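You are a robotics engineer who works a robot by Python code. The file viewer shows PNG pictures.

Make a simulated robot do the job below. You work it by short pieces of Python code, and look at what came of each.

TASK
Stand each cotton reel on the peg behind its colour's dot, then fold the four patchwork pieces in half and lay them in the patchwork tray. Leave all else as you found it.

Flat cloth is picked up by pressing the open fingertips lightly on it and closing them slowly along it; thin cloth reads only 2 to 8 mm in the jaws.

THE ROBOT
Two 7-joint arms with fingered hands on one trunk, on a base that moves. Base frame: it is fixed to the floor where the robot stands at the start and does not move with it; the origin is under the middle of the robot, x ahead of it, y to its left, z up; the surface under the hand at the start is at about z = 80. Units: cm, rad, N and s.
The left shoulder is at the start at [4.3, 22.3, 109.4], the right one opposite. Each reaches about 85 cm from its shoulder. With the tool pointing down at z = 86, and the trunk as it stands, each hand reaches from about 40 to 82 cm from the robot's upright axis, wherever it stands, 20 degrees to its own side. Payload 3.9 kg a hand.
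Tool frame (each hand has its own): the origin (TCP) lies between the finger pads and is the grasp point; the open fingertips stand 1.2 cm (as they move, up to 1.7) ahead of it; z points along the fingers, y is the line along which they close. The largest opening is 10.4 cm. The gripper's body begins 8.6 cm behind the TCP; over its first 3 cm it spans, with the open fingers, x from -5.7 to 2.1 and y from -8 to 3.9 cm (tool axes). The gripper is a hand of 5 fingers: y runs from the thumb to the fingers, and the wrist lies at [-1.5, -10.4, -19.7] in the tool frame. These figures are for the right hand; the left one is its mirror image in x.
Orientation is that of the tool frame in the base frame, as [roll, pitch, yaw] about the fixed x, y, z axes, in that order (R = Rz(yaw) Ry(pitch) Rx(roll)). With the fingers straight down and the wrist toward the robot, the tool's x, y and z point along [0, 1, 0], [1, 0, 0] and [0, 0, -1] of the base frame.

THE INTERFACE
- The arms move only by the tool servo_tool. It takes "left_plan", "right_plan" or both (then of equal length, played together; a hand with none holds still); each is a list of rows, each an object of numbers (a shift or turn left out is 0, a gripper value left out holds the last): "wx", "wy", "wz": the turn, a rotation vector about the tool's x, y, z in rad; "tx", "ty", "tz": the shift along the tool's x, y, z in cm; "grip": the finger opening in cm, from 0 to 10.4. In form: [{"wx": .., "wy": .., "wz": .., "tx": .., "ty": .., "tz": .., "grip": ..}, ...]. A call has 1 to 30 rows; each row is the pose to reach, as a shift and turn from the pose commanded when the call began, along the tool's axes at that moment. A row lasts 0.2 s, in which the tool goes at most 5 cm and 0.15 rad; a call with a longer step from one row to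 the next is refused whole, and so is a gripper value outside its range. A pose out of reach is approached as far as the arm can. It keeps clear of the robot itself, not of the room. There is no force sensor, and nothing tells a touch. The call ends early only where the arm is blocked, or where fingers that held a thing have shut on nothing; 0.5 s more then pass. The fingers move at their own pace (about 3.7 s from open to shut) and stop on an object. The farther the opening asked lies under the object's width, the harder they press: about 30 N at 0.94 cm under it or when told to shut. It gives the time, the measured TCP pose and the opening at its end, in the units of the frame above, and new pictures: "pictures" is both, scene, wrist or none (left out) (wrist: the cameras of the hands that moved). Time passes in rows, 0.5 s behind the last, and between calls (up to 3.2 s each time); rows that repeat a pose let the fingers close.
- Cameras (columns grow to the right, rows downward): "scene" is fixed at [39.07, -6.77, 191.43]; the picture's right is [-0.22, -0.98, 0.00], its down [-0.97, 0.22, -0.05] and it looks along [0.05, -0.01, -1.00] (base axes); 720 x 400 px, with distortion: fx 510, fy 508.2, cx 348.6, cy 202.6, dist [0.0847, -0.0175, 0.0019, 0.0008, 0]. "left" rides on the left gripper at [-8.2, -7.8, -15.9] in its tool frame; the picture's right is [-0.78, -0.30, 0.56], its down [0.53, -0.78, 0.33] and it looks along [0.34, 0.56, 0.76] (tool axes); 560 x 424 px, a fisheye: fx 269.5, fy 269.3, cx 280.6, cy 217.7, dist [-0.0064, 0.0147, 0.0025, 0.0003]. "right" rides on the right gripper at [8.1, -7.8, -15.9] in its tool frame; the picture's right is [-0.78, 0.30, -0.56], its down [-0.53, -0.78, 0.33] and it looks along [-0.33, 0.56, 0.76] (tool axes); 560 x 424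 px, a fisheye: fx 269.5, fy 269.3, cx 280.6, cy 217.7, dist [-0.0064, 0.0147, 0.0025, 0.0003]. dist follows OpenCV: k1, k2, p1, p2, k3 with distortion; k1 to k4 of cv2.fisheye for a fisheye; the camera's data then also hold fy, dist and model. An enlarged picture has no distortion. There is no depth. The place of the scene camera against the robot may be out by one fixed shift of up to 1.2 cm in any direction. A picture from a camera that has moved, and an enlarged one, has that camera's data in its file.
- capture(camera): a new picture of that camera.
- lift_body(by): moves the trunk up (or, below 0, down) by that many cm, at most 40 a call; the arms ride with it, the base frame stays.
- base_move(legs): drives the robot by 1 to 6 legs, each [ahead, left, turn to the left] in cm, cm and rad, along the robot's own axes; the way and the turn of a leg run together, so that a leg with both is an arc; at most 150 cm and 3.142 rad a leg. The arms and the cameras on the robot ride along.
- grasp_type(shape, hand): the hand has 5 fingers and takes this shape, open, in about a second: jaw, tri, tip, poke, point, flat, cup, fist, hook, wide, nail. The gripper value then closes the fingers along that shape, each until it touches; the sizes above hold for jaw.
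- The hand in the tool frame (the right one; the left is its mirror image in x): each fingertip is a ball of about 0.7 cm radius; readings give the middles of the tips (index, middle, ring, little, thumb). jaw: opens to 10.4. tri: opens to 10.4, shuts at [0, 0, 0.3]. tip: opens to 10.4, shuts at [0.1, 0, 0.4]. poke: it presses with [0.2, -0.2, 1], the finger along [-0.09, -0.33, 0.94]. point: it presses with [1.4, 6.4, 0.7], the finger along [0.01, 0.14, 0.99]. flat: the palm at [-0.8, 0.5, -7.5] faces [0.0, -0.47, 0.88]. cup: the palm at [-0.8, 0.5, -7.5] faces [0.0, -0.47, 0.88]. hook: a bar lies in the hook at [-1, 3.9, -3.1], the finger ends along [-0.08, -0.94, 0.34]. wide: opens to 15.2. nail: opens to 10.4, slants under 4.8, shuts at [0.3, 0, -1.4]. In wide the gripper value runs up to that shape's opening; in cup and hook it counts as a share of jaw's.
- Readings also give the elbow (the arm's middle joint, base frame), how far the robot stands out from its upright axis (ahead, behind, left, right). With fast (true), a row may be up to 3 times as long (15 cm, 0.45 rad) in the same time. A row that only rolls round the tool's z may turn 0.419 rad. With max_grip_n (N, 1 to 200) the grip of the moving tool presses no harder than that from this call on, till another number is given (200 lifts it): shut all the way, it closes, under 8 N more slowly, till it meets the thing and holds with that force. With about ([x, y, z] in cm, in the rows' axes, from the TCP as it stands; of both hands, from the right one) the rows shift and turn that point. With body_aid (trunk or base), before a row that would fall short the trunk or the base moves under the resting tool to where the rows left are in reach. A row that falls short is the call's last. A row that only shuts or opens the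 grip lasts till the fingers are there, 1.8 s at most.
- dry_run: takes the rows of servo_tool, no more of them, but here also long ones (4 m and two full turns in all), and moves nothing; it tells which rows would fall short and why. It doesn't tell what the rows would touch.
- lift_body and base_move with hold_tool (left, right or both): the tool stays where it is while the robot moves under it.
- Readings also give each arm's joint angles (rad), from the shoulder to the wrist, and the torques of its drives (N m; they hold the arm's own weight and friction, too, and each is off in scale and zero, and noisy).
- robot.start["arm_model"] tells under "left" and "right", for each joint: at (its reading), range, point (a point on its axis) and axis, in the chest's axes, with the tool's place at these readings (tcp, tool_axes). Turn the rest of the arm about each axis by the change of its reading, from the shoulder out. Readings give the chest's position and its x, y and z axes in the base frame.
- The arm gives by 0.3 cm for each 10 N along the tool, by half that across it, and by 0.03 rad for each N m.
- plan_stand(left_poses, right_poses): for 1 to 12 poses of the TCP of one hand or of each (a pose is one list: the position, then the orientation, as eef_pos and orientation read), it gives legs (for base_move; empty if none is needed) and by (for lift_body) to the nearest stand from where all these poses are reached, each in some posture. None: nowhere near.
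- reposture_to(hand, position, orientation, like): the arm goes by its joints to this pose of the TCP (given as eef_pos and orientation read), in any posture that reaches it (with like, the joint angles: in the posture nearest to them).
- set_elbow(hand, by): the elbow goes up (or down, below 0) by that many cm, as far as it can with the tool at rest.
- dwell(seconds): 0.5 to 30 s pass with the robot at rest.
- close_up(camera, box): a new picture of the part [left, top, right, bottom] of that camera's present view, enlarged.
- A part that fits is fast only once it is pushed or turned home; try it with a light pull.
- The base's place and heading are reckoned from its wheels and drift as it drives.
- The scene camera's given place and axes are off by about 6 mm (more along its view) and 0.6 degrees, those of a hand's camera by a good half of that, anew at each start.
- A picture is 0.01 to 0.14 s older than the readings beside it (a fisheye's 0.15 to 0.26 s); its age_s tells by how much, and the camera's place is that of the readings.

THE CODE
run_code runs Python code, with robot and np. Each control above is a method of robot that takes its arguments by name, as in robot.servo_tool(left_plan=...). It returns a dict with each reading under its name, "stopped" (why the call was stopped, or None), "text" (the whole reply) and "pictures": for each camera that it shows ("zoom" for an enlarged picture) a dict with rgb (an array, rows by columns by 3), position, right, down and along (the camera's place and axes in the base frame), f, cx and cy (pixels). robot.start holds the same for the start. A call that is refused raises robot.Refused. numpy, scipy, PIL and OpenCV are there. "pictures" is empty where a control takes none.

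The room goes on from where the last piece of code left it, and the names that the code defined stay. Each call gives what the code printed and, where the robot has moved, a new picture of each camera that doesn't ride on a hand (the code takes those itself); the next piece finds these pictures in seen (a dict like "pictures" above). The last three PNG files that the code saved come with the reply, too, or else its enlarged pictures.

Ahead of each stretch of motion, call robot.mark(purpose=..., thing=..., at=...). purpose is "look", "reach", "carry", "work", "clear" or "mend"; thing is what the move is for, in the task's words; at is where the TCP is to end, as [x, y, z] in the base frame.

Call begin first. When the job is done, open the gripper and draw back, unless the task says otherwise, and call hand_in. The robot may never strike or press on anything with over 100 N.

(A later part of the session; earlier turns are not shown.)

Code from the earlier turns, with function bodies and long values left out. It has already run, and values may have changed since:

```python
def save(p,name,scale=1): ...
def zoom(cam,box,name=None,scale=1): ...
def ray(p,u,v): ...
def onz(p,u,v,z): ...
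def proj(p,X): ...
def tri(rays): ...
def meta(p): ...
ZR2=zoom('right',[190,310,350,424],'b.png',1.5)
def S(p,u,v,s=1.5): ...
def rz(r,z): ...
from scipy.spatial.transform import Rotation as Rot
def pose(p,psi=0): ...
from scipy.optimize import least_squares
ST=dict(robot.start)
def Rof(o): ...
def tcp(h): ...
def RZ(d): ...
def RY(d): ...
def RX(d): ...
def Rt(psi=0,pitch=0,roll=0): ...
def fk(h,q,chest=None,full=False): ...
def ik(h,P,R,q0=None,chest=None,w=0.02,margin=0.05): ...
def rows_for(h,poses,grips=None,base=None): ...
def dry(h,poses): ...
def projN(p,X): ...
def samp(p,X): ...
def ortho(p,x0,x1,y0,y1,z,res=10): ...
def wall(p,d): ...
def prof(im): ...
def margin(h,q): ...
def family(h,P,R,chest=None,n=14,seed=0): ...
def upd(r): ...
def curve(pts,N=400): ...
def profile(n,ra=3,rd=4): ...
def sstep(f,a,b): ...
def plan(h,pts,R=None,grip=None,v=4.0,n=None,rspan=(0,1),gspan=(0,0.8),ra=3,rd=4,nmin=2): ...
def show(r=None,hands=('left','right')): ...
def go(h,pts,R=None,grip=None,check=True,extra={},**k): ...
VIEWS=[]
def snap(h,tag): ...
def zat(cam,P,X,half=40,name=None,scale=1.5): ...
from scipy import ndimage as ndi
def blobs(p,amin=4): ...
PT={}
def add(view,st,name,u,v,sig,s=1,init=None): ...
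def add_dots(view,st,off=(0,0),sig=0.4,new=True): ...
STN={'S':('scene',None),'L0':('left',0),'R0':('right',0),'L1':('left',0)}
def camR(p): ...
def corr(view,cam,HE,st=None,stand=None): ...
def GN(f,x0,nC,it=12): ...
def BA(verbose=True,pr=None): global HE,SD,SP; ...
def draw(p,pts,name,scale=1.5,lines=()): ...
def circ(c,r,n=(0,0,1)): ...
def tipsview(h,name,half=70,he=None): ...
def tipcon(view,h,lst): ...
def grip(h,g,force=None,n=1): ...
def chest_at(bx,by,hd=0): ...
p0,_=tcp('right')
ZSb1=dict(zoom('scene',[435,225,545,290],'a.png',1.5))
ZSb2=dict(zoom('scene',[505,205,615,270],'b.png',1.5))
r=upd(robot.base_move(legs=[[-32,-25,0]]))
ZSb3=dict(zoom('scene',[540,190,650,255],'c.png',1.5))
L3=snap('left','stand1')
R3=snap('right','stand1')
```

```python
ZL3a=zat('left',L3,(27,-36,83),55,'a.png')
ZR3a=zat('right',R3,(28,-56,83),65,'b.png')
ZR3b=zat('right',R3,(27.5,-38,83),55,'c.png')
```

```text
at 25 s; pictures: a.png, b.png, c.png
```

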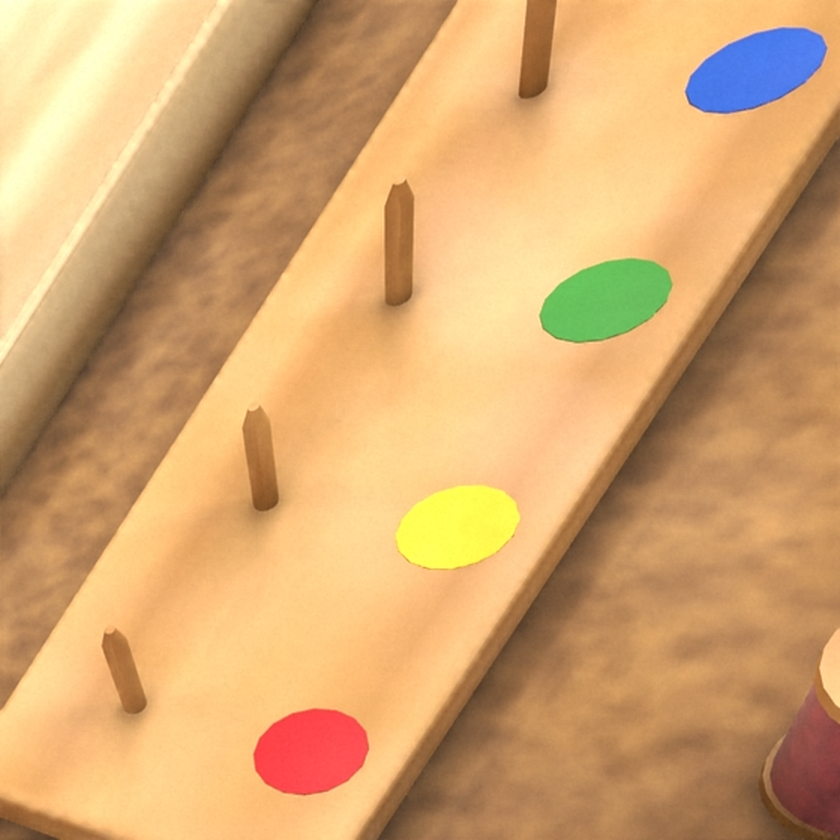

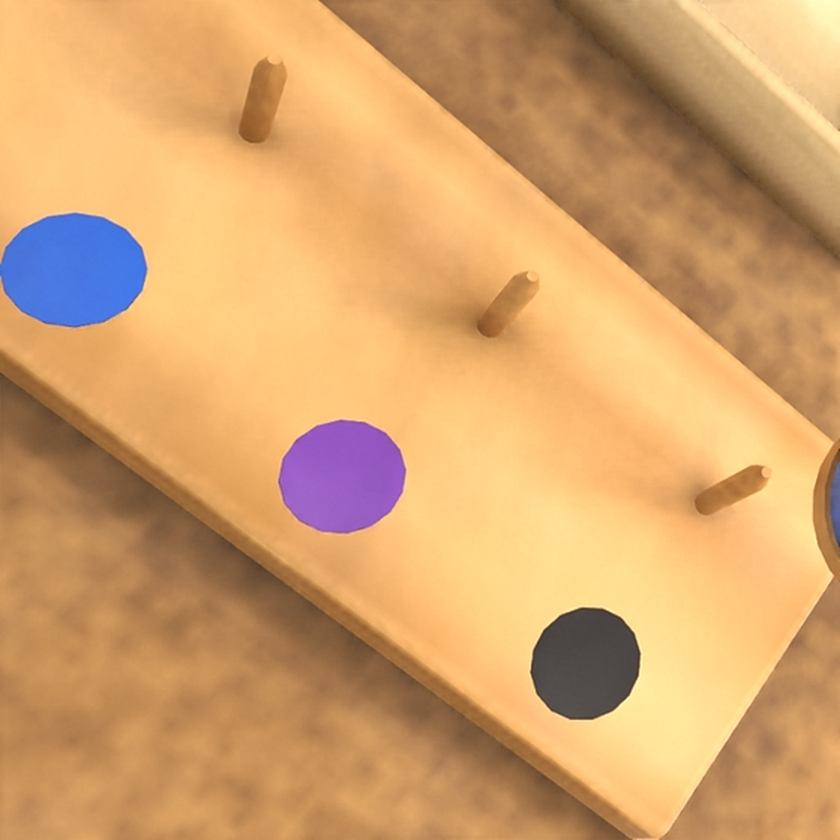

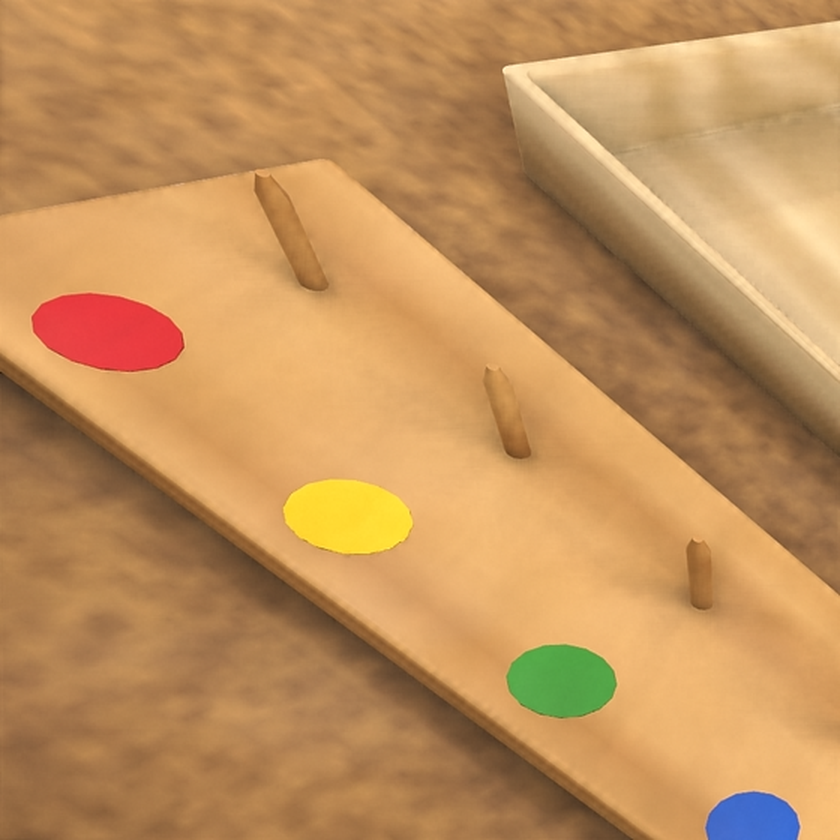

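```python
COL=['red','yellow','green','blue','purple','black']
def cdot(view,u,v,s=1.5):
    u,v=(u+.5)/s-.5,(v+.5)/s-.5
    im=ndi.gaussian_filter(view['rgb'].astype(float),(0.7,0.7,0)); c=im[int(v)-2:int(v)+3,int(u)-2:int(u)+3].mean((0,1))
    d=np.linalg.norm(im-c,axis=2); lab,_=ndi.label(d<35); m=lab==lab[int(v),int(u)]
    ring=ndi.binary_dilation(m,iterations=6)&~ndi.binary_dilation(m,iterations=4); bg=np.median(im[ring],0)
    w=np.clip(((im-bg)@(c-bg))/((c-bg)@(c-bg)),0,1); mk=ndi.binary_dilation(m,iterations=3)&(w>0.5)
    yy,xx=np.nonzero(mk); return xx.mean(),yy.mean()
def edges(q,C3,cen,rng=6,sign=0):
    im=ndi.gaussian_filter(q['rgb'].astype(float),(0.8,0.8,0))
    u,v=projN(q,C3); P=np.stack([u,v],1); T=np.gradient(P,axis=0); N=np.stack([T[:,1],-T[:,0]],1); N/=np.linalg.norm(N,axis=1)[:,None]
    c=proj(q,cen); N*=np.sign(((P-c)*N).sum(1))[:,None]
    t=np.arange(-rng,rng+.01,0.25); G=P[:,None,:]+t[None,:,None]*N[:,None,:]
    V=np.stack([ndi.map_coordinates(im[...,k],[G[...,1],G[...,0]],order=1,mode='nearest') for k in range(3)],-1)
    D=np.gradient(V,axis=1)*4; g=np.linalg.norm(D,axis=2) if sign==0 else np.maximum(0,sign*D.sum(2)/1.73)
    k=g.argmax(1); return P+t[k][:,None]*N,N,g.max(1),P
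def hole(q,X,rng=8):
    # image place of the centre of a reel's top hole
    X=np.array(X,float)
    for rr in (rng,3,2):
        E,N,g,P=edges(q,circ(X,0.4),X,rr,1)
        d=((E-P)*N).sum(1); A=np.c_[N,np.ones(len(N))]
        s=least_squares(lambda x:A@x-d,np.zeros(3),loss='soft_l1',f_scale=0.4).x
        uv=proj(q,X)+s[:2]; X=onz(q,*uv,X[2])
    return uv,X,s[2]
STN['L3']=('left',1);STN['R3']=('right',1)
for i,c in enumerate(COL):
    PT.setdefault('dot_'+c,np.array([24.6+0.41*i,-29-6.46*i,82.]));PT.setdefault('tip_'+c,np.array([28.9+0.41*i,-28.7-6.46*i,85.]))
def adddot(vw,st,**k):
    for c,(u,v) in k.items(): add(vw,st,'dot_'+c,*cdot(vw,u,v),0.6)
def addtip(vw,st,**k):
    for c,(u,v) in k.items(): add(vw,st,'tip_'+c,u,v,0.8,1.5)
adddot(ZSb1,'S',red=(305,502),yellow=(575,423),green=(844,344));adddot(ZSb2,'S',green=(219,530),blue=(489,451),purple=(758,372));adddot(ZSb3,'S',purple=(449,511),black=(720,432))
addtip(ZSb1,'S',red=(284,323),yellow=(561,241),green=(838,160));addtip(ZSb2,'S',green=(214,345),blue=(491,263.5),purple=(769,182.5));addtip(ZSb3,'S',blue=(182,402),purple=(461,320.5),black=(739,239))
adddot(ZR2,'R0',green=(56,659),blue=(281,695),purple=(472,726),black=(637,752));addtip(ZR2,'R0',green=(178,473),blue=(395,525),purple=(579,569),black=(737,607))
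adddot(ZL3a,'L3',red=(311,751),yellow=(457,527),green=(605,300),blue=(755,70));addtip(ZL3a,'L3',red=(109,630),yellow=(253.5,407),green=(400,181))
adddot(ZR3a,'R3',purple=(342,476),black=(585,663));addtip(ZR3a,'R3',blue=(273,60),purple=(531,276),black=(766,472))
adddot(ZR3b,'R3',red=(108,332),yellow=(348,516),green=(561,680));addtip(ZR3b,'R3',red=(262,173),yellow=(492,368),green=(698,541))
BA(verbose=False)
def cv(view,st): 
    c,b=STN[st]; return corr(view,c,HE[c],SP.get(st),SD.get(b))
for h,P,st,cs in(('left',L3,'L3',('black','red')),('right',R3,'R3',('green',))):
    for c in cs:
        z=zat(h,cv(P,st),PT[c+'_top'],30); uv,X,dr=hole(cv(z,st),PT[c+'_top']); print(c,uv,X,dr); add(z,st,c+'_top',*uv,0.8)
BA()
```

```text
black [249.9  289.85] [ 18.28 -26.12  84.71] 0.5893853903626899
red [239.54 305.13] [ 15.75 -33.03  84.71] 0.33633219047772706
green [324.09 257.78] [ 13.77 -47.85  84.71] 0.5601726074851918
cloth z 80.21746873092 0.01740769493425599
S:35 0.1/0.5 | S:44 0.1/0.5 | S:43 0.1/0.9 | L0:29 0.2/0.4 | L0:43 0.2/0.4 | L0:38 0.1/0.5 | L0:42 0.1/0.7 | L0:16 0.1/0.4 | R0:48 0.2/0.5 | R0:23 0.2/0.6 | R0:19 0.2/0.7 | L1:6 0.2/0.4 | L1:37 0.2/0.3 | L1:21 0.1/0.4 | S:2 0.2/0.5 | L1:1 0.1/0.2 | R0:7 0.1/0.8 | S:7 0.3/0.9 | R1:2 0.1/0.1 | R1:3 0.1/0.3 | R1:15 0.1/0.3 | R1:1 0.3/0.5 | S:6 0.3/1.1 | S:6 0.1/0.6 | S:5 0.2/0.6 | R0:8 0.2/0.6 | L3:7 0.3/0.6 | R3:5 0.2/0.4 | R3:6 0.3/0.8 | L3:1 0.1/0.2 | L3:1 0.1/0.1 | R3:1 0.1/0.2
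scene [ 0.741 -0.586  1.057  0.004  0.    -0.003] +- [0.204 0.261 0.199]
left [ 0.287  0.528  0.198 -0.001 -0.006  0.005] +- [0.085 0.079 0.129]
right [ 0.245  0.005 -0.316  0.002  0.    -0.   ] +- [0.088 0.081 0.13 ]
L0 [-0.01  -0.008  0.005  0.001  0.001 -0.   ]
R0 [-0.016 -0.005  0.023  0.    -0.    -0.   ]
L1 [ 0.001  0.024 -0.038  0.    -0.001 -0.   ]
R1 [ 0.021 -0.006 -0.038 -0.    -0.     0.   ]
L3 [ 0.01  -0.019  0.013  0.    -0.001  0.   ]
R3 [-0.009  0.02   0.039  0.001  0.     0.   ]
stand 1 [ 0.868  0.297  0.036 -0.    -0.    -0.   ]
yellow_top [68.1  -1.54 84.71] [0.11 0.08 0.14]
blue_top [ 62.5  -14.21  84.71] [0.1  0.08 0.14]
black_top [ 18.27 -26.11  84.71] [0.11 0.1  0.14]
red_top [ 15.75 -33.03  84.71] [0.11 0.11 0.14]
purple_top [ 13.85 -40.22  84.71] [0.12 0.12 0.14]
green_top [ 13.76 -47.83  84.71] [0.12 0.13 0.14]
dot_red [ 24.48 -29.09  81.93] [0.1  0.1  0.15]
dot_yellow [ 24.9  -35.56  81.94] [0.1  0.11 0.15]
dot_green [ 25.31 -42.02  81.93] [0.11 0.11 0.15]
tip_red [ 28.98 -28.81  85.48] [0.1  0.1  0.14]
tip_yellow [ 29.4  -35.28  85.47] [0.1  0.1  0.14]
tip_green [ 29.81 -41.76  85.46] [0.11 0.11 0.14]
dot_blue [ 25.73 -48.49  81.93] [0.11 0.12 0.15]
tip_blue [ 30.22 -48.21  85.47] [0.11 0.12 0.14]
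dot_purple [ 26.15 -54.95  81.93] [0.12 0.13 0.15]
tip_purple [ 30.64 -54.67  85.48] [0.12 0.13 0.14]
dot_black [ 26.57 -61.42  81.93] [0.13 0.14 0.15]
tip_black [ 31.07 -61.14  85.48] [0.13 0.14 0.15]
at 25 s; pictures: 115_zoom.png, 116_zoom.png, 117_zoom.png
```

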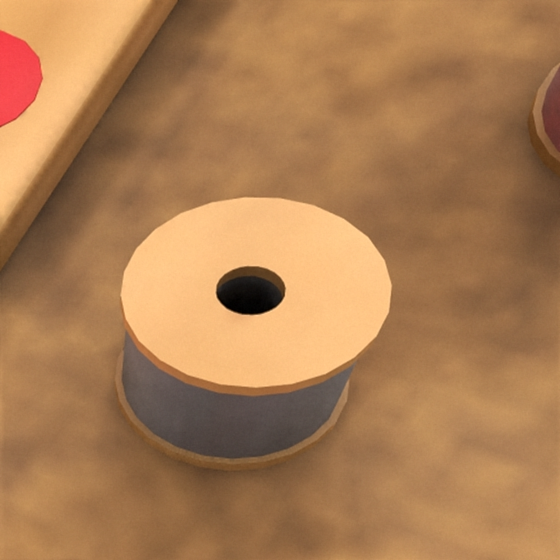

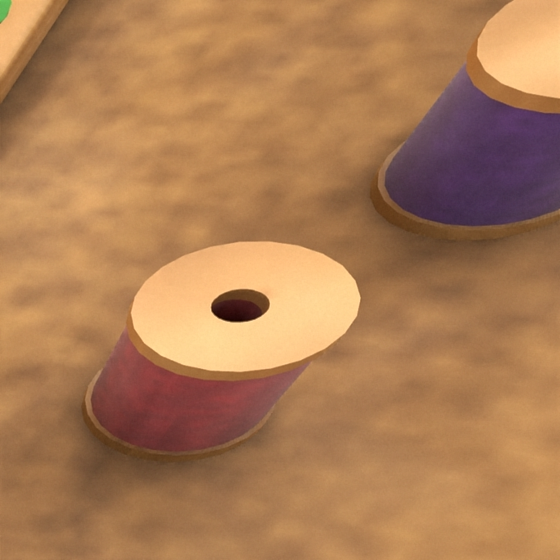

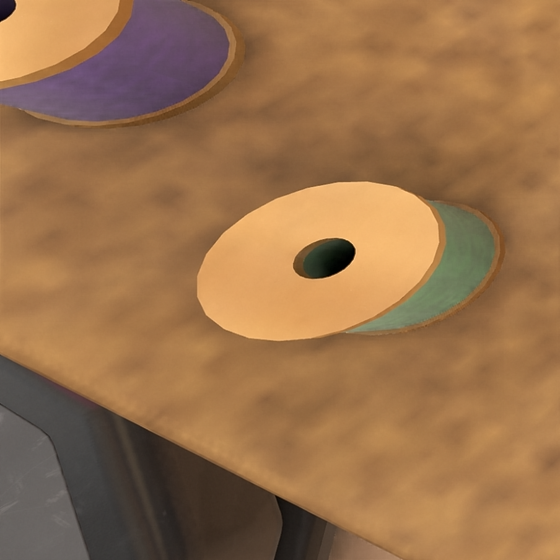

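```python
def toolview(z,h):
    q=corr(z,h,HE[h]); p0,Rb=z['tcp']; o=dict(q)
    o.update(position=Rb.T@(q['position']-p0),right=Rb.T@q['right'],down=Rb.T@q['down'],along=Rb.T@q['along']); return o
def circ2(c,r,n,t):
    a=np.cross(n,[0,1,0]);a/=np.linalg.norm(a);b=np.cross(n,a); return c+r*(np.outer(np.cos(t),a)+np.outer(np.sin(t),b))
def inhand(h,name='a.png',z0=-1.68,x0=None):
    P=robot.capture(camera=h)['pictures'][h]; p0,Rb=tcp(h)
    z=zat(h,P,p0+Rb@[0,0,0.6],47); q=toolview(z,h); t=np.linspace(0,2*np.pi,120,endpoint=False)
    def model(x):
        top=np.array(x[:3]); n=np.array([x[3],x[4],1.]);n/=np.linalg.norm(n)
        return top,n,[(top,0.4),(top,1.6),(top+0.3*n,1.6),(top+4.5*n,1.6)]
    x=np.array([0,0,z0,0,0.]) if x0 is None else np.array(x0,float)
    im=ndi.gaussian_filter(q['rgb'].astype(float),(1,1,0)); dark=(im[...,0]-im[...,2]<22)&(im.max(2)-im.min(2)<26)&(im.max(2)<120)
    dark=ndi.binary_dilation(ndi.binary_opening(dark,iterations=4),iterations=5)
    if x0 is None:
        best=None
        g=np.linalg.norm(np.stack(np.gradient(im,axis=(0,1)),-1).reshape(*im.shape[:2],-1),axis=2); g=ndi.gaussian_filter(np.sqrt(g),1.0)
        for dx in np.arange(-.7,.71,.04):
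            for dy in np.arange(-.7,.71,.04):
                u,v=projN(q,circ2(np.array([dx,dy,z0]),0.4,np.array([0,0,1.]),t[::3])); s=ndi.map_coordinates(g,[v,u],order=1).mean()
                if best is None or s>best[0]: best=(s,dx,dy)
        x[:2]=best[1:]
    for it,rng in enumerate((9,6,4,2.5,2.5)):
        top,n,Cs=model(x); data=[]
        for j in (0,1,3):
            c,r=Cs[j]; C=circ2(c,r,n,t); vis=np.ones(len(t),bool)
            if j==3: vis=((C-c)/r*((q['position']-C)/np.linalg.norm(q['position']-C,axis=1)[:,None])).sum(1)>0.1
            if j==1 and it<1: continue
            E,N,g,Pp=edges(q,C,c,rng if j==3 else min(rng,4),1 if j==0 else 0)
            ok=vis&(g>2.0)
            if j: ok&=~dark[np.clip(E[:,1].astype(int),0,559),np.clip(E[:,0].astype(int),0,559)]
            data.append((j,ok,E,N))
        def f(x):
            top,n,Cs=model(x); r=[]
            for j,ok,E,N in data:
                u,v=projN(q,circ2(Cs[j][0],Cs[j][1],n,t)); d=((np.stack([u,v],1)-E)*N).sum(1)[ok]
                r.append((d-(d.mean() if j==0 else 0))/0.6)
            return np.r_[np.concatenate(r),[(x[2]-z0)/0.03]*4]
        s=least_squares(f,x,loss='cauchy'); x=s.x
    top,n,Cs=model(x)
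    draw(q,[top,Cs[3][0]],name,lines=[circ(Cs[j][0],Cs[j][1],n) for j in (0,1,3)])
    print(h,'top',top,'bottom',top+4.5*n,'tilt deg',np.degrees(n[:2]),'med res',np.median(abs(s.fun)),[int(d[1].sum()) for d in data])
    return top,n
HL=inhand('left','a.png'); HR=inhand('right','b.png',-1.63)
```

```text
left top [ 0.06  0.07 -1.65] bottom [-0.12 -0.    2.85] tilt deg [-2.22 -1.  ] med res 0.39660144821505683 [120, 63, 45]
right top [ 0.11  0.11 -1.58] bottom [0.23 0.08 2.92] tilt deg [ 1.62 -0.43] med res 0.3953343670966645 [120, 68, 46]
at 25 s; pictures: a.png, b.png
```

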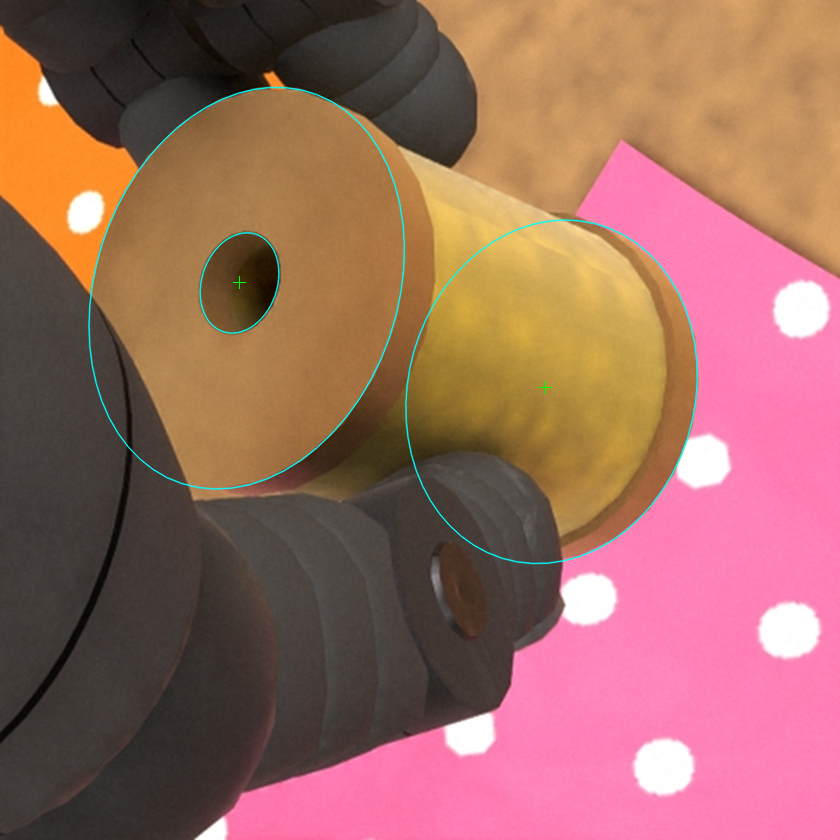

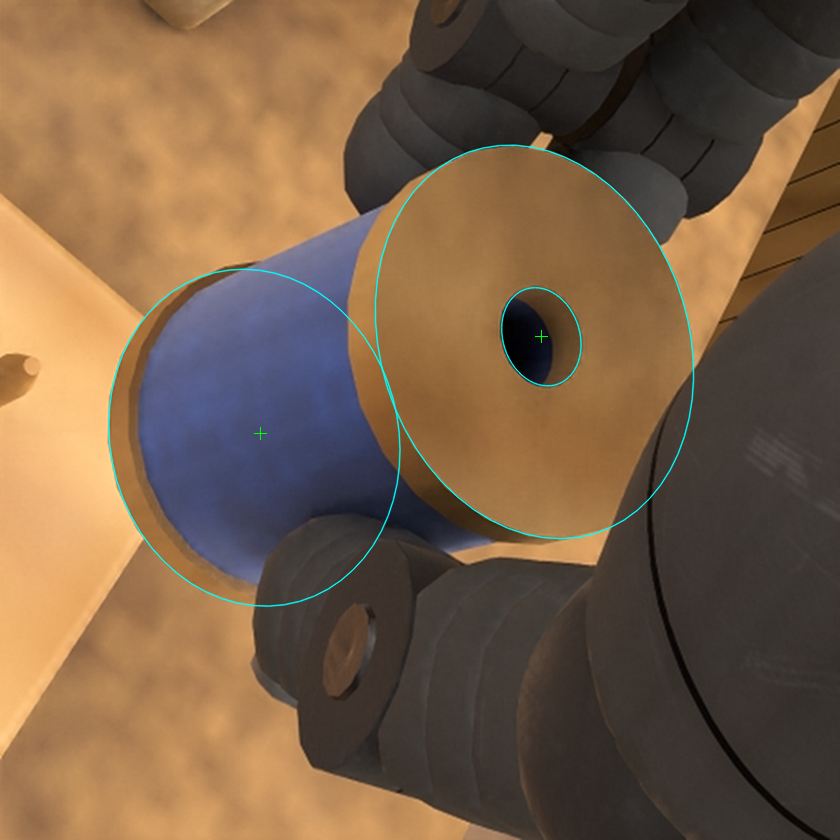

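```python
def told(X,stand=1):
    if not stand: return np.array(X,float)
    s=SD[stand]; c=np.array([30,-30,80.]); return Rot.from_rotvec(s[3:]).inv().apply(np.array(X,float)-s[:3]-c)+c
def upright(H,psi):
    top,n=H; ax=np.cross(n,[0,0,1.]); Rf=Rot.from_rotvec(ax/np.linalg.norm(ax)*np.arccos(n[2])).as_matrix(); return Rt(psi)@Rf
def place_pose(H,psi,bottom):
    R=upright(H,psi); return np.array(bottom)-R@(H[0]+4.5*H[1]),R
def peg_check(h,c,H,st,stand=1,name='a.png'):
    # picture from the hover pose: dots are fitted, the peg's predicted place is drawn
    P=snap(h,st); STN[st]=(h,stand); tip=PT['tip_'+c]; q=cv(P,st)
    n=0
    for k in COL:
        X=PT['dot_'+k]
        if np.linalg.norm(X[:2]-tip[:2])>9: continue
        u,v=proj(q,X)
        if not(20<u<540 and 20<v<404): continue
        z=zat(h,q,X,35); zq=cv(z,st); u,v=proj(zq,X); col=z['rgb'][int(v),int(u)]
        try:
            uu,vv=cdot(z,u,v,1); off=onz(zq,uu,vv,X[2])-X; print(' dot',k,col,off[:2])
        except Exception as e: print(' dot',k,'n/a')
    z=zat(h,q,tip+[0,0,0.5],50); zq=cv(z,st); base=tip-[0,0,3.54]
    draw(zq,[tip],name,lines=[circ(base,0.28)])
    p0,Rb=tcp(h); b=p0+Rb@(H[0]+4.5*H[1]); print('reel bottom - tip',b-told(tip,stand),'axis',Rb@H[1])
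    return z,zq
tipY=told(PT['tip_yellow']); P,R=place_pose(HL,-25,tipY+[0,0,3.2])
robot.mark(purpose='carry',thing='yellow cotton reel',at=[float(P[0]),float(P[1]),84.8])
r=go('left',[(27,-26,96),P],R)
z,zq=peg_check('left','yellow',HL,'L4')
```

```text
stopped: None | clock 27.7
left [28.42, -35.58, 91.49] [3.122, -0.037, 1.132] gap 2.32 q [1.658, 0.082, -1.466, 1.243, 1.028, -1.189, 0.787] elbow [5.0, -3.1, 108.7]
 dot red [229  60  64] [-0.09 -0.12]
 dot yellow [255 239  62] [-0.08 -0.11]
 dot green [100 193  90] [-0.07 -0.12]
reel bottom - tip [-0.07 -0.03  3.21] axis [ 0. -0. -1.]
at 28 s; pictures: scene, a.png
```

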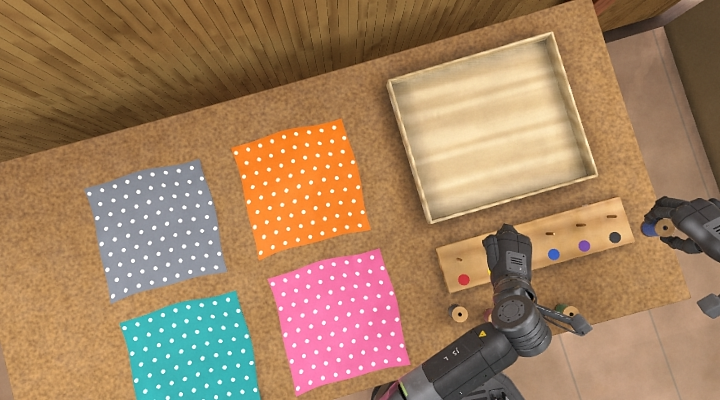

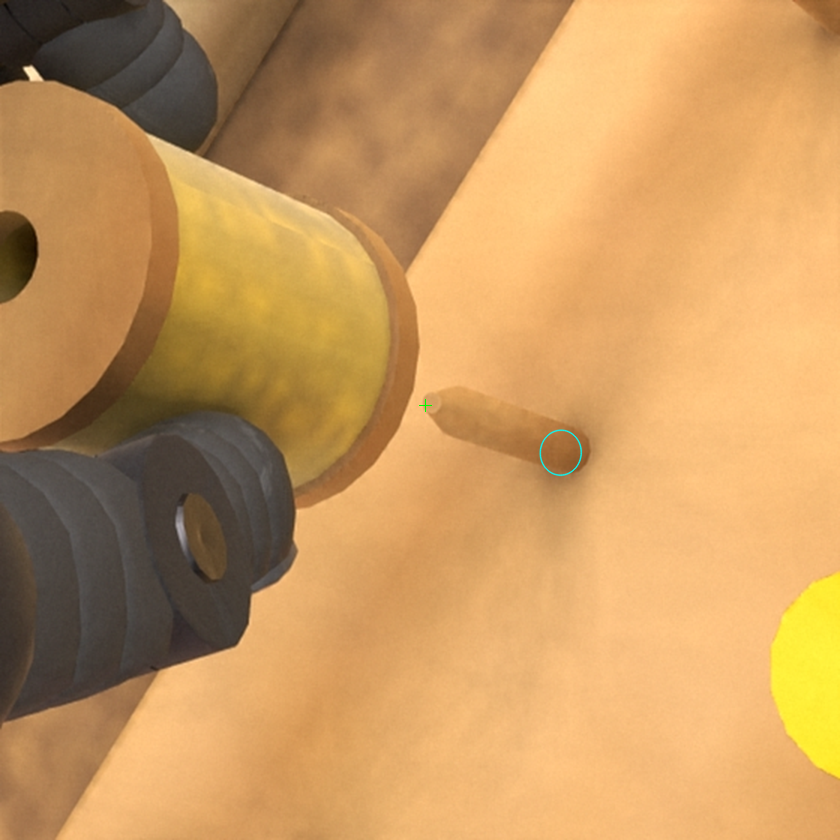

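```python
def lower(h,c,H,psi,off,stand=1,gap=0.08):
    tip=told(PT['tip_'+c],stand)+np.r_[off,0]
    P1,R=place_pose(H,psi,tip+[0,0,1.5]); P2,_=place_pose(H,psi,tip-[0,0,1.0]); P3,_=place_pose(H,psi,tip-[0,0,3.54-gap])
    return go(h,[P1,P2,P3],R,v=1.0,rspan=(0,0.3),ra=2,rd=3)
r=lower('left','yellow',HL,-25,(-0.06,-0.09))
print(ST['left_joint torques'])
H2=inhand('left','a.png',x0=[*HL[0],*HL[1][:2]])
p0,Rb=tcp('left'); print(p0+Rb@(H2[0]+4.5*H2[1])-told(PT['tip_yellow']))
```

```text
stopped: None | clock 29.8
left [28.46, -35.66, 84.91] [3.122, -0.037, 1.14] gap 2.32 q [1.546, 0.075, -1.511, 1.225, 0.923, -1.11, 0.831] elbow [4.7, -3.4, 105.0]
[16.94, -0.81, 6.73, 0.37, -0.74, 0.58, 0.0]
left top [ 0.08  0.09 -1.66] bottom [-0.13 -0.    2.83] tilt deg [-2.7  -1.21] med res 0.2842990142266126 [120, 67, 46]
[-0.03 -0.13 -3.36]
at 30 s; pictures: scene, a.png
```

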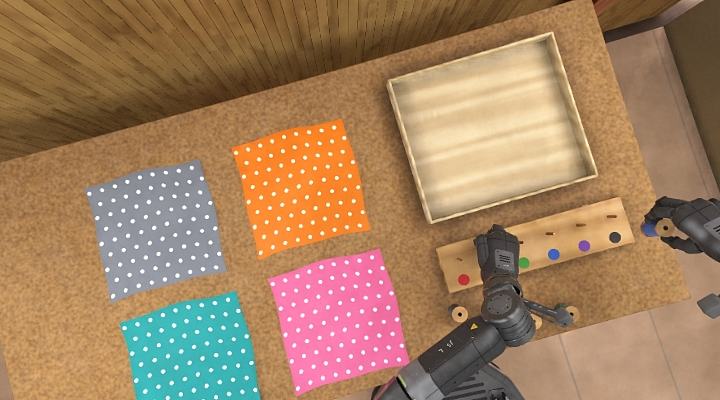

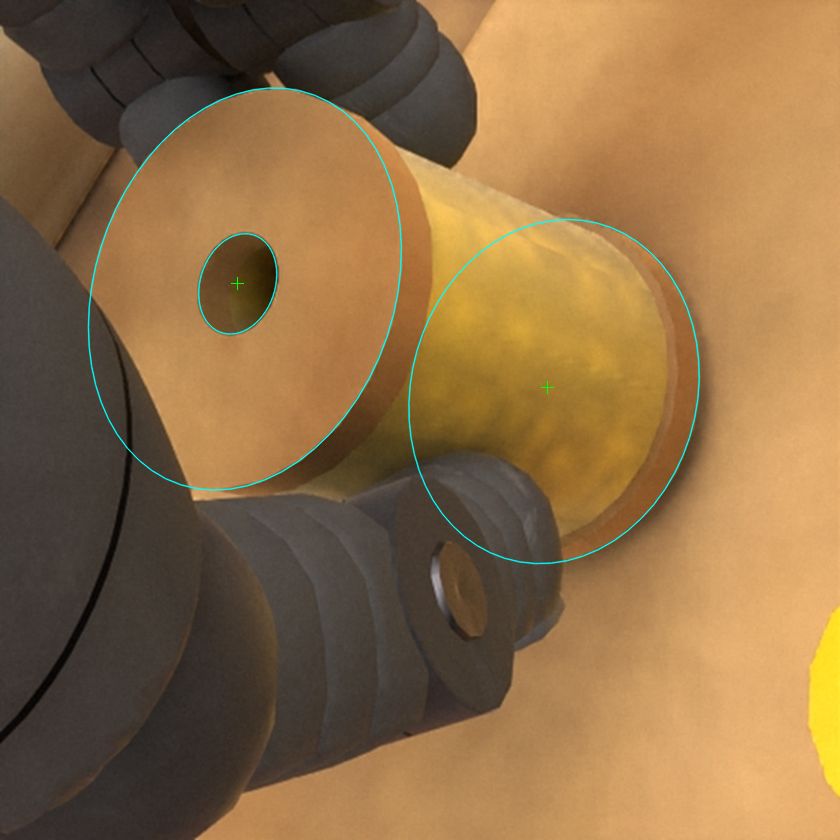

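```python
def release_and(h,pts,R,g=5.2,**k):
    rows=plan(h,pts,R,None,**k); rows=[dict(grip=g)]+rows
    t=robot.dry_run(**{h+'_plan':rows})['text']
    if 'every row is in reach' not in t: print('NOT MOVED:',t[:500]); return None
    r=upd(robot.servo_tool(**{h+'_plan':rows})); show(r,(h,)); return r
robot.mark(purpose='clear',thing='yellow cotton reel',at=[21,0,97])
p0,_=tcp('left')
r=release_and('left',[p0+[0,0,13],(21,0,97)],Rt(0),rspan=(0.2,1))
P,R=place_pose(HR,15,told(PT['tip_blue'])+[0,0,3.2])
robot.mark(purpose='carry',thing='blue cotton reel',at=[float(P[0]),float(P[1]),84.9])
r=go('right',[(P[0],P[1]-2,96),P],R)
z,zq=peg_check('right','blue',HR,'R4')
ZZ=zoom('scene',[440,230,560,300],'b.png')
```

```text
stopped: None | clock 34.4
left [21.11, 0.06, 97.12] [-3.138, -0.003, 1.566] gap 5.21 q [1.698, 1.035, -1.342, 1.92, 1.161, -1.386, 0.888] elbow [-9.2, 23.5, 110.1]
stopped: None | clock 37.1
right [29.37, -48.77, 91.63] [3.129, 0.024, 1.832] gap 2.07 q [1.593, 0.819, -1.37, 1.564, 1.178, -1.127, 0.508] elbow [-4.7, -70.9, 107.5]
 dot green [ 82 158  70] [ 0.01 -0.15]
 dot blue [ 75 119 222] [ 0.01 -0.15]
 dot purple [162 104 206] [ 0.   -0.16]
reel bottom - tip [ 0.08 -0.07  3.27] axis [ 0.    0.01 -1.  ]
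at 37 s; pictures: scene, a.png, b.png
```

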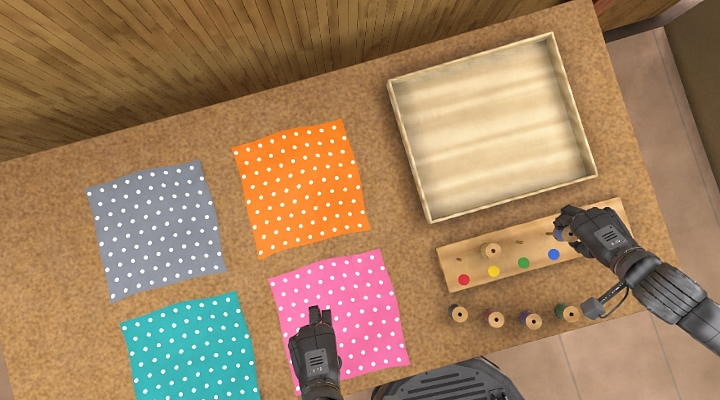

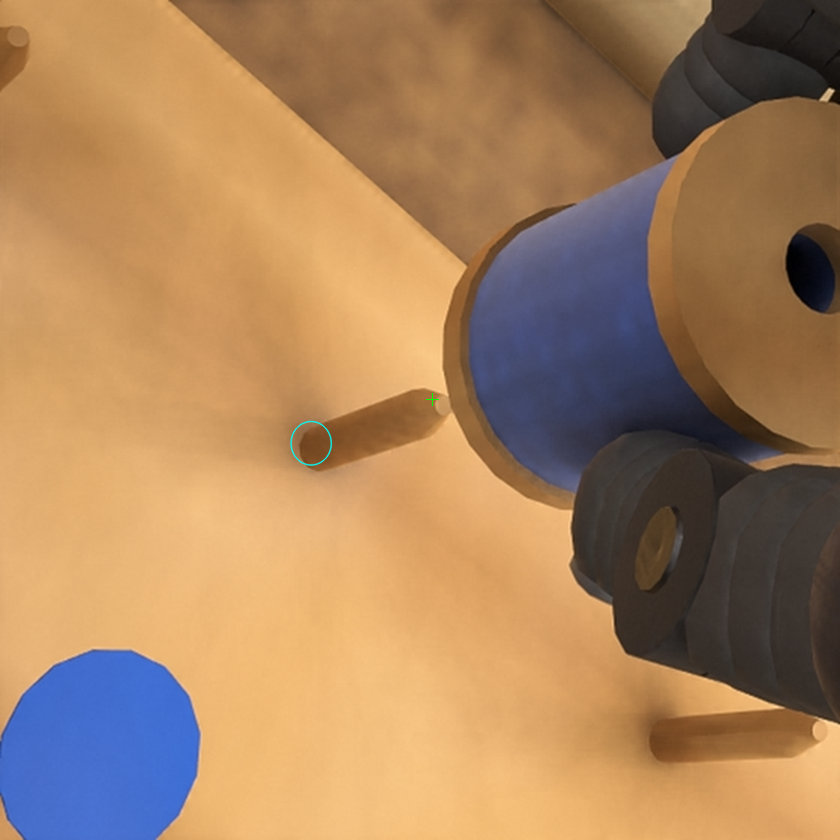

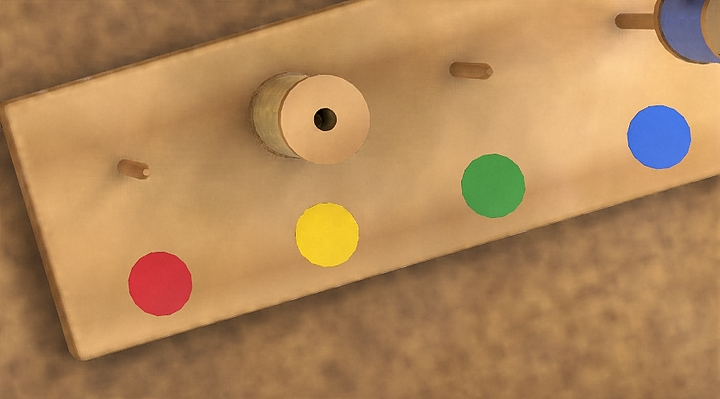

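```python
print(ST['right_fingertips'])
HR=inhand('right','a.png',-1.6,x0=[*HR[0],*HR[1][:2]])
```

```text
[[0.79, 1.72, 0.45], [-0.83, 1.58, 0.36], [-2.55, -0.42, -6.5], [-3.68, -0.53, -7.14], [-0.03, -2.21, 0.29]]
right top [ 0.14  0.04 -1.54] bottom [0.17 0.01 2.96] tilt deg [ 0.36 -0.28] med res 0.3749304939555024 [120, 71, 45]
at 37 s; pictures: a.png
```

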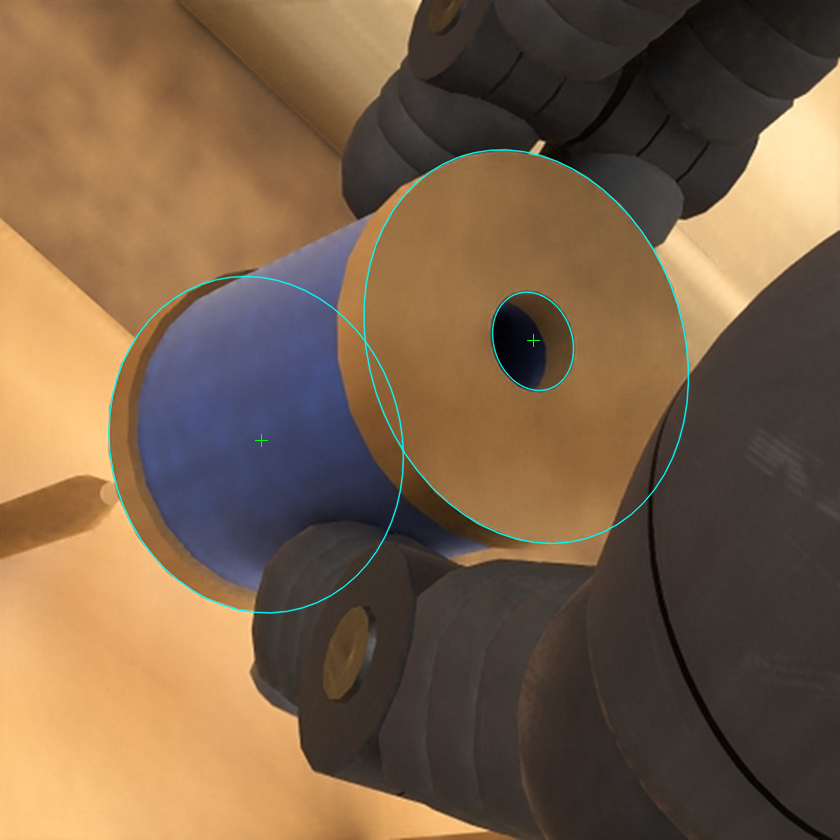

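```python
r=lower('right','blue',HR,15,(0.0,-0.14),gap=0.03)
H2=inhand('right','a.png',HR[0][2],x0=[*HR[0],*HR[1][:2]])
p0,Rb=tcp('right'); print(p0+Rb@(H2[0]+4.5*H2[1])-told(PT['tip_blue']))
```

```text
stopped: None | clock 39.2
right [29.27, -48.88, 84.87] [-3.142, 0.009, 1.833] gap 2.24 q [1.468, 0.817, -1.389, 1.541, 1.108, -1.014, 0.524] elbow [-5.0, -70.9, 104.5]
right top [ 0.14  0.09 -1.56] bottom [ 0.24 -0.01  2.93] tilt deg [ 1.23 -1.29] med res 0.2792765114173166 [120, 71, 45]
[-0.15 -0.17 -3.5 ]
at 39 s; pictures: scene, a.png
```

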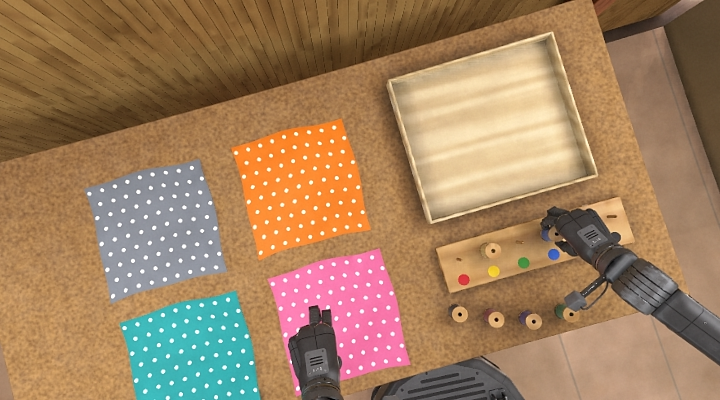

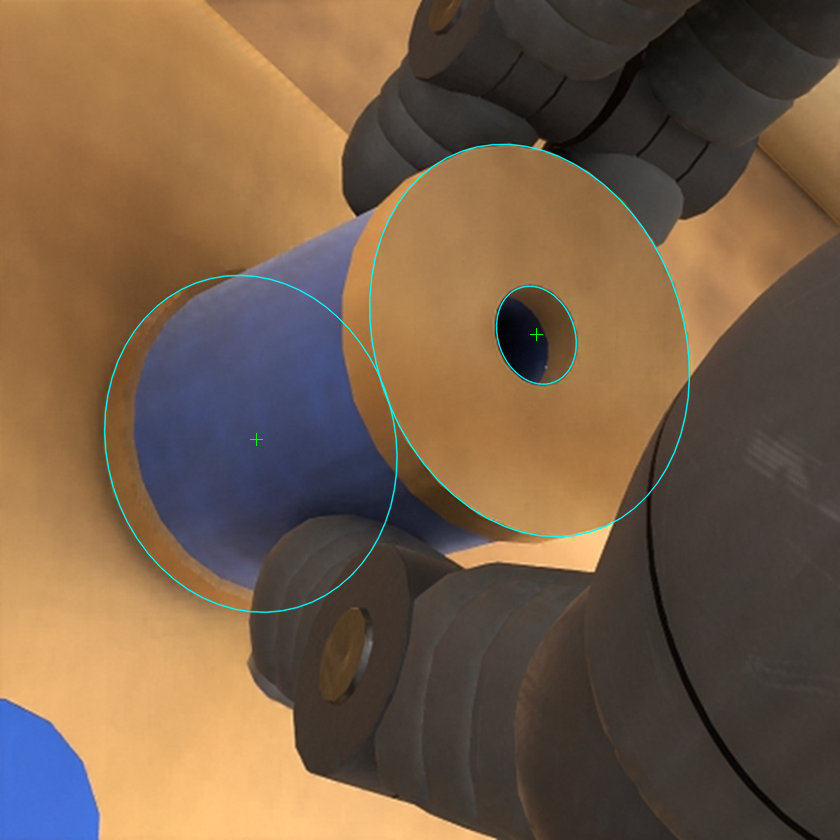

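```python
def to_reel(c,psi=15):
    X=told(PT[c+'_top']); p0,_=tcp('right')
    robot.mark(purpose='reach',thing=c+' cotton reel',at=[float(X[0]),float(X[1]),83.0])
    r=release_and('right',[p0+[0,0,7.5],(X[0],X[1],92.5),(X[0],X[1],87.8)],Rt(psi))
    if r is None: return
    st='Rh'+c; STN[st]=('right',1); P=snap('right',st); z=zat('right',cv(P,st),PT[c+'_top']-[0,0,1],45); q=cv(z,st)
    uv,Y,dr=hole(q,PT[c+'_top'],14); print('reel seen at',Y,'off',Y-PT[c+'_top'],dr)
    draw(q,[Y],'a.png',lines=[circ(Y,1.6),circ(Y,0.4),circ(Y-[0,0,4.5],1.6)])
    return told(Y)
Xg=to_reel('green')
```

```text
stopped: None | clock 42.8
right [12.88, -48.1, 87.78] [-3.142, -0.002, 1.831] gap 5.09 q [1.473, 1.157, -1.389, 2.224, 1.012, -1.169, 0.881] elbow [-13.7, -77.5, 106.5]
reel seen at [ 13.66 -47.82  84.71] off [-0.11  0.01  0.  ] 0.6175455078134401
at 43 s; pictures: scene, a.png
```

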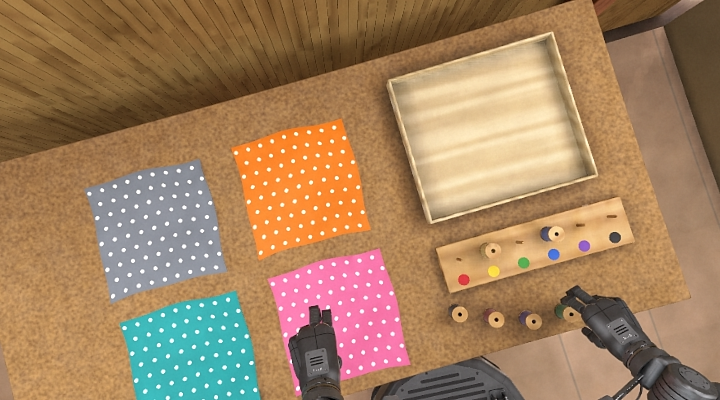

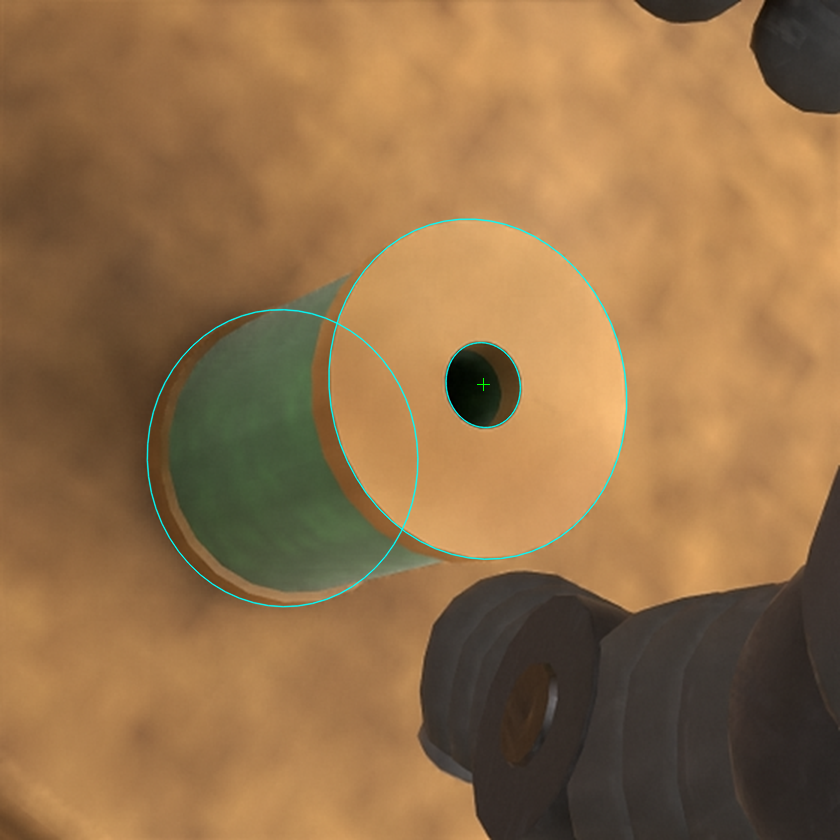

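```python
def take_to_peg(c,X,psi=15):
    R=Rt(psi); P=np.array([X[0],X[1],83.0])+R@[0.04,-0.04,0]
    r=go('right',[P+[0,0,2],P],R,v=1.8,ra=2,rd=3)
    if r is None or r['stopped']: return
    grip('right',0,9)
    z0=-(X[2]-ST['right_eef_pos'][2])
    if not 1.8<ST['right_finger_gap']<3.0: print('odd gap'); return
    H=inhand('right','b.png',z0)
    Ph,R=place_pose(H,psi,told(PT['tip_'+c])+[0,0,3.4]); p0,_=tcp('right')
    robot.mark(purpose='carry',thing=c+' cotton reel',at=[float(Ph[0]),float(Ph[1]),84.8])
    r=go('right',[p0+[0,0,10],Ph+[0,0,1.5],Ph],R)
    if r is None: return
    H=inhand('right','b.png',H[0][2],x0=[*H[0],*H[1][:2]])
    peg_check('right',c,H,'Rp'+c)
    return H
HR=take_to_peg('green',Xg)
```

```text
stopped: None | clock 44.2
right [12.8, -48.1, 82.98] [-3.142, -0.002, 1.831] gap 5.09 q [1.361, 1.148, -1.433, 2.204, 0.871, -1.084, 0.92] elbow [-13.9, -77.3, 104.7]
stopped: None | clock 46.1
right [12.81, -48.08, 83.01] [-3.142, -0.002, 1.831] gap 2.07 q [1.361, 1.148, -1.433, 2.204, 0.871, -1.086, 0.92] elbow [-13.9, -77.3, 104.7]
[[0.95, 1.5, 0.54], [-0.87, 1.71, 0.43], [-2.44, -0.69, -6.06], [-3.63, -0.72, -6.62], [-0.01, -2.36, 0.31]]
right top [-0.06  0.05 -1.65] bottom [-0.14 -0.05  2.84] tilt deg [-1.05 -1.23] med res 0.292671554895053 [120, 61, 42]
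stopped: None | clock 48.3
right [28.83, -41.87, 91.59] [3.124, -0.01, 1.833] gap 1.99 q [1.581, 0.7, -1.363, 1.593, 1.108, -1.166, 0.665] elbow [-2.2, -68.0, 107.1]
right top [-0.02 -0.01 -1.65] bottom [-0.2  -0.07  2.84] tilt deg [-2.26 -0.82] med res 0.2522002582394149 [120, 61, 40]
 dot yellow [240 194  35] [0.17 0.06]
 dot green [ 95 178  84] [0.17 0.17]
 dot blue [ 84 126 229] [0.16 0.26]
reel bottom - tip [-0.09  0.02  3.32] axis [ 0.01 -0.03 -1.  ]
at 48 s; pictures: scene, b.png, a.png
```

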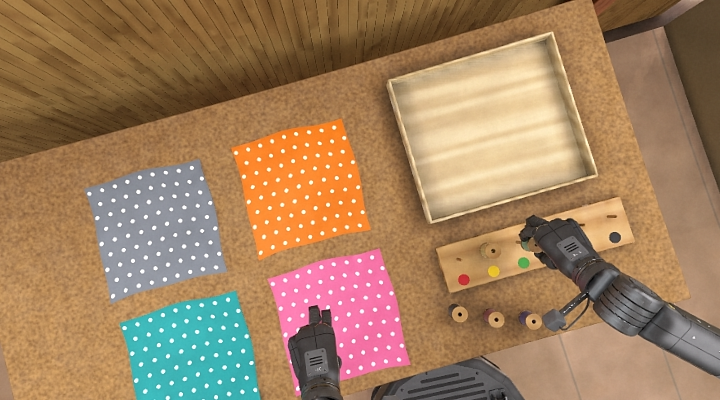

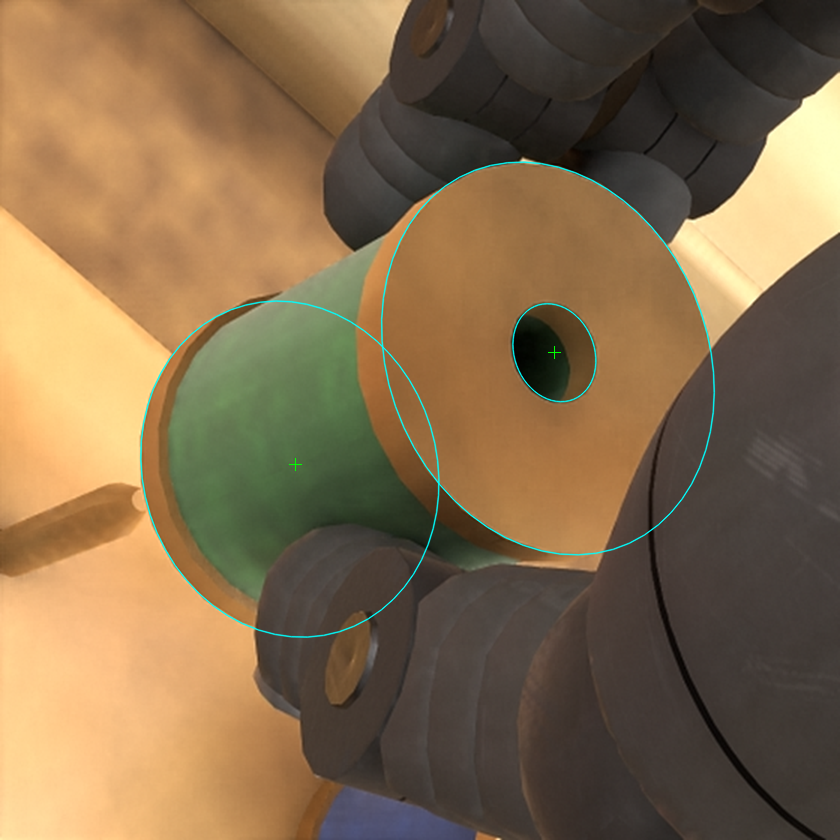

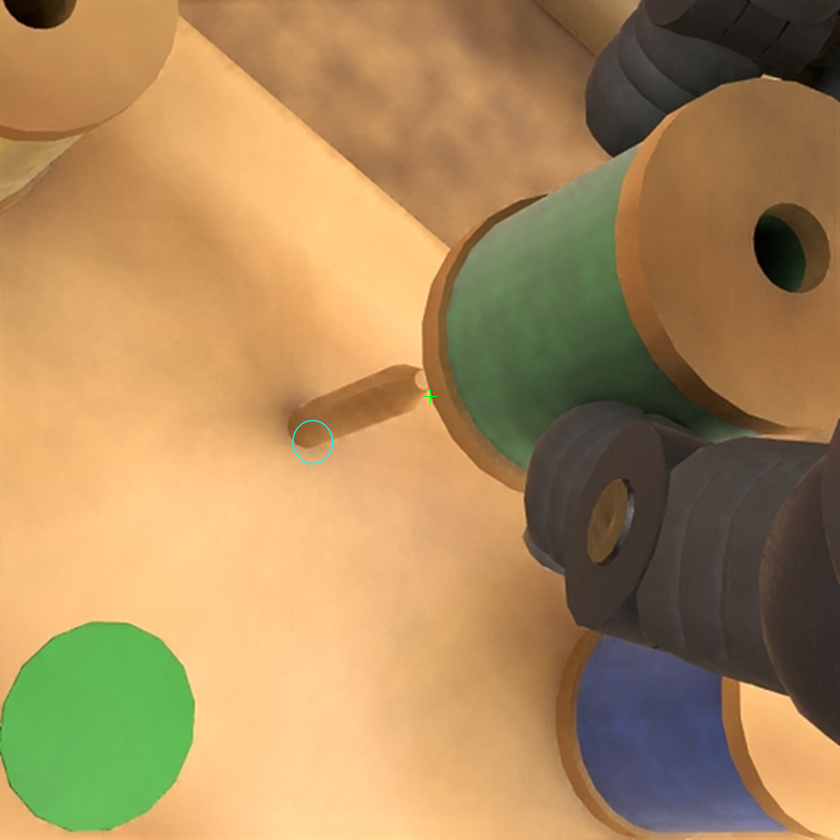

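```python
r=robot.capture(camera='right'); print(r['text'], r['pictures']['right']['age_s'], r['pictures']['right']['position'], VIEWS[-1]['position'], VIEWS[-1]['age_s'], VIEWS[-1]['along'], r['pictures']['right']['along'])
z,zq=peg_check('right','green',HR,'Rpgreen2')
```

```text
taken 0.232 [ 18.91 -36.25 107.37] [ 18.91 -36.25 107.37] 0.232 [ 0.63 -0.17 -0.75] [ 0.63 -0.17 -0.75]
 dot yellow [255 222  43] [0.17 0.06]
 dot green [ 97 180  84] [0.17 0.17]
 dot blue [ 87 131 239] [0.16 0.26]
reel bottom - tip [-0.09  0.02  3.32] axis [ 0.01 -0.03 -1.  ]
at 48 s; pictures: a.png
```

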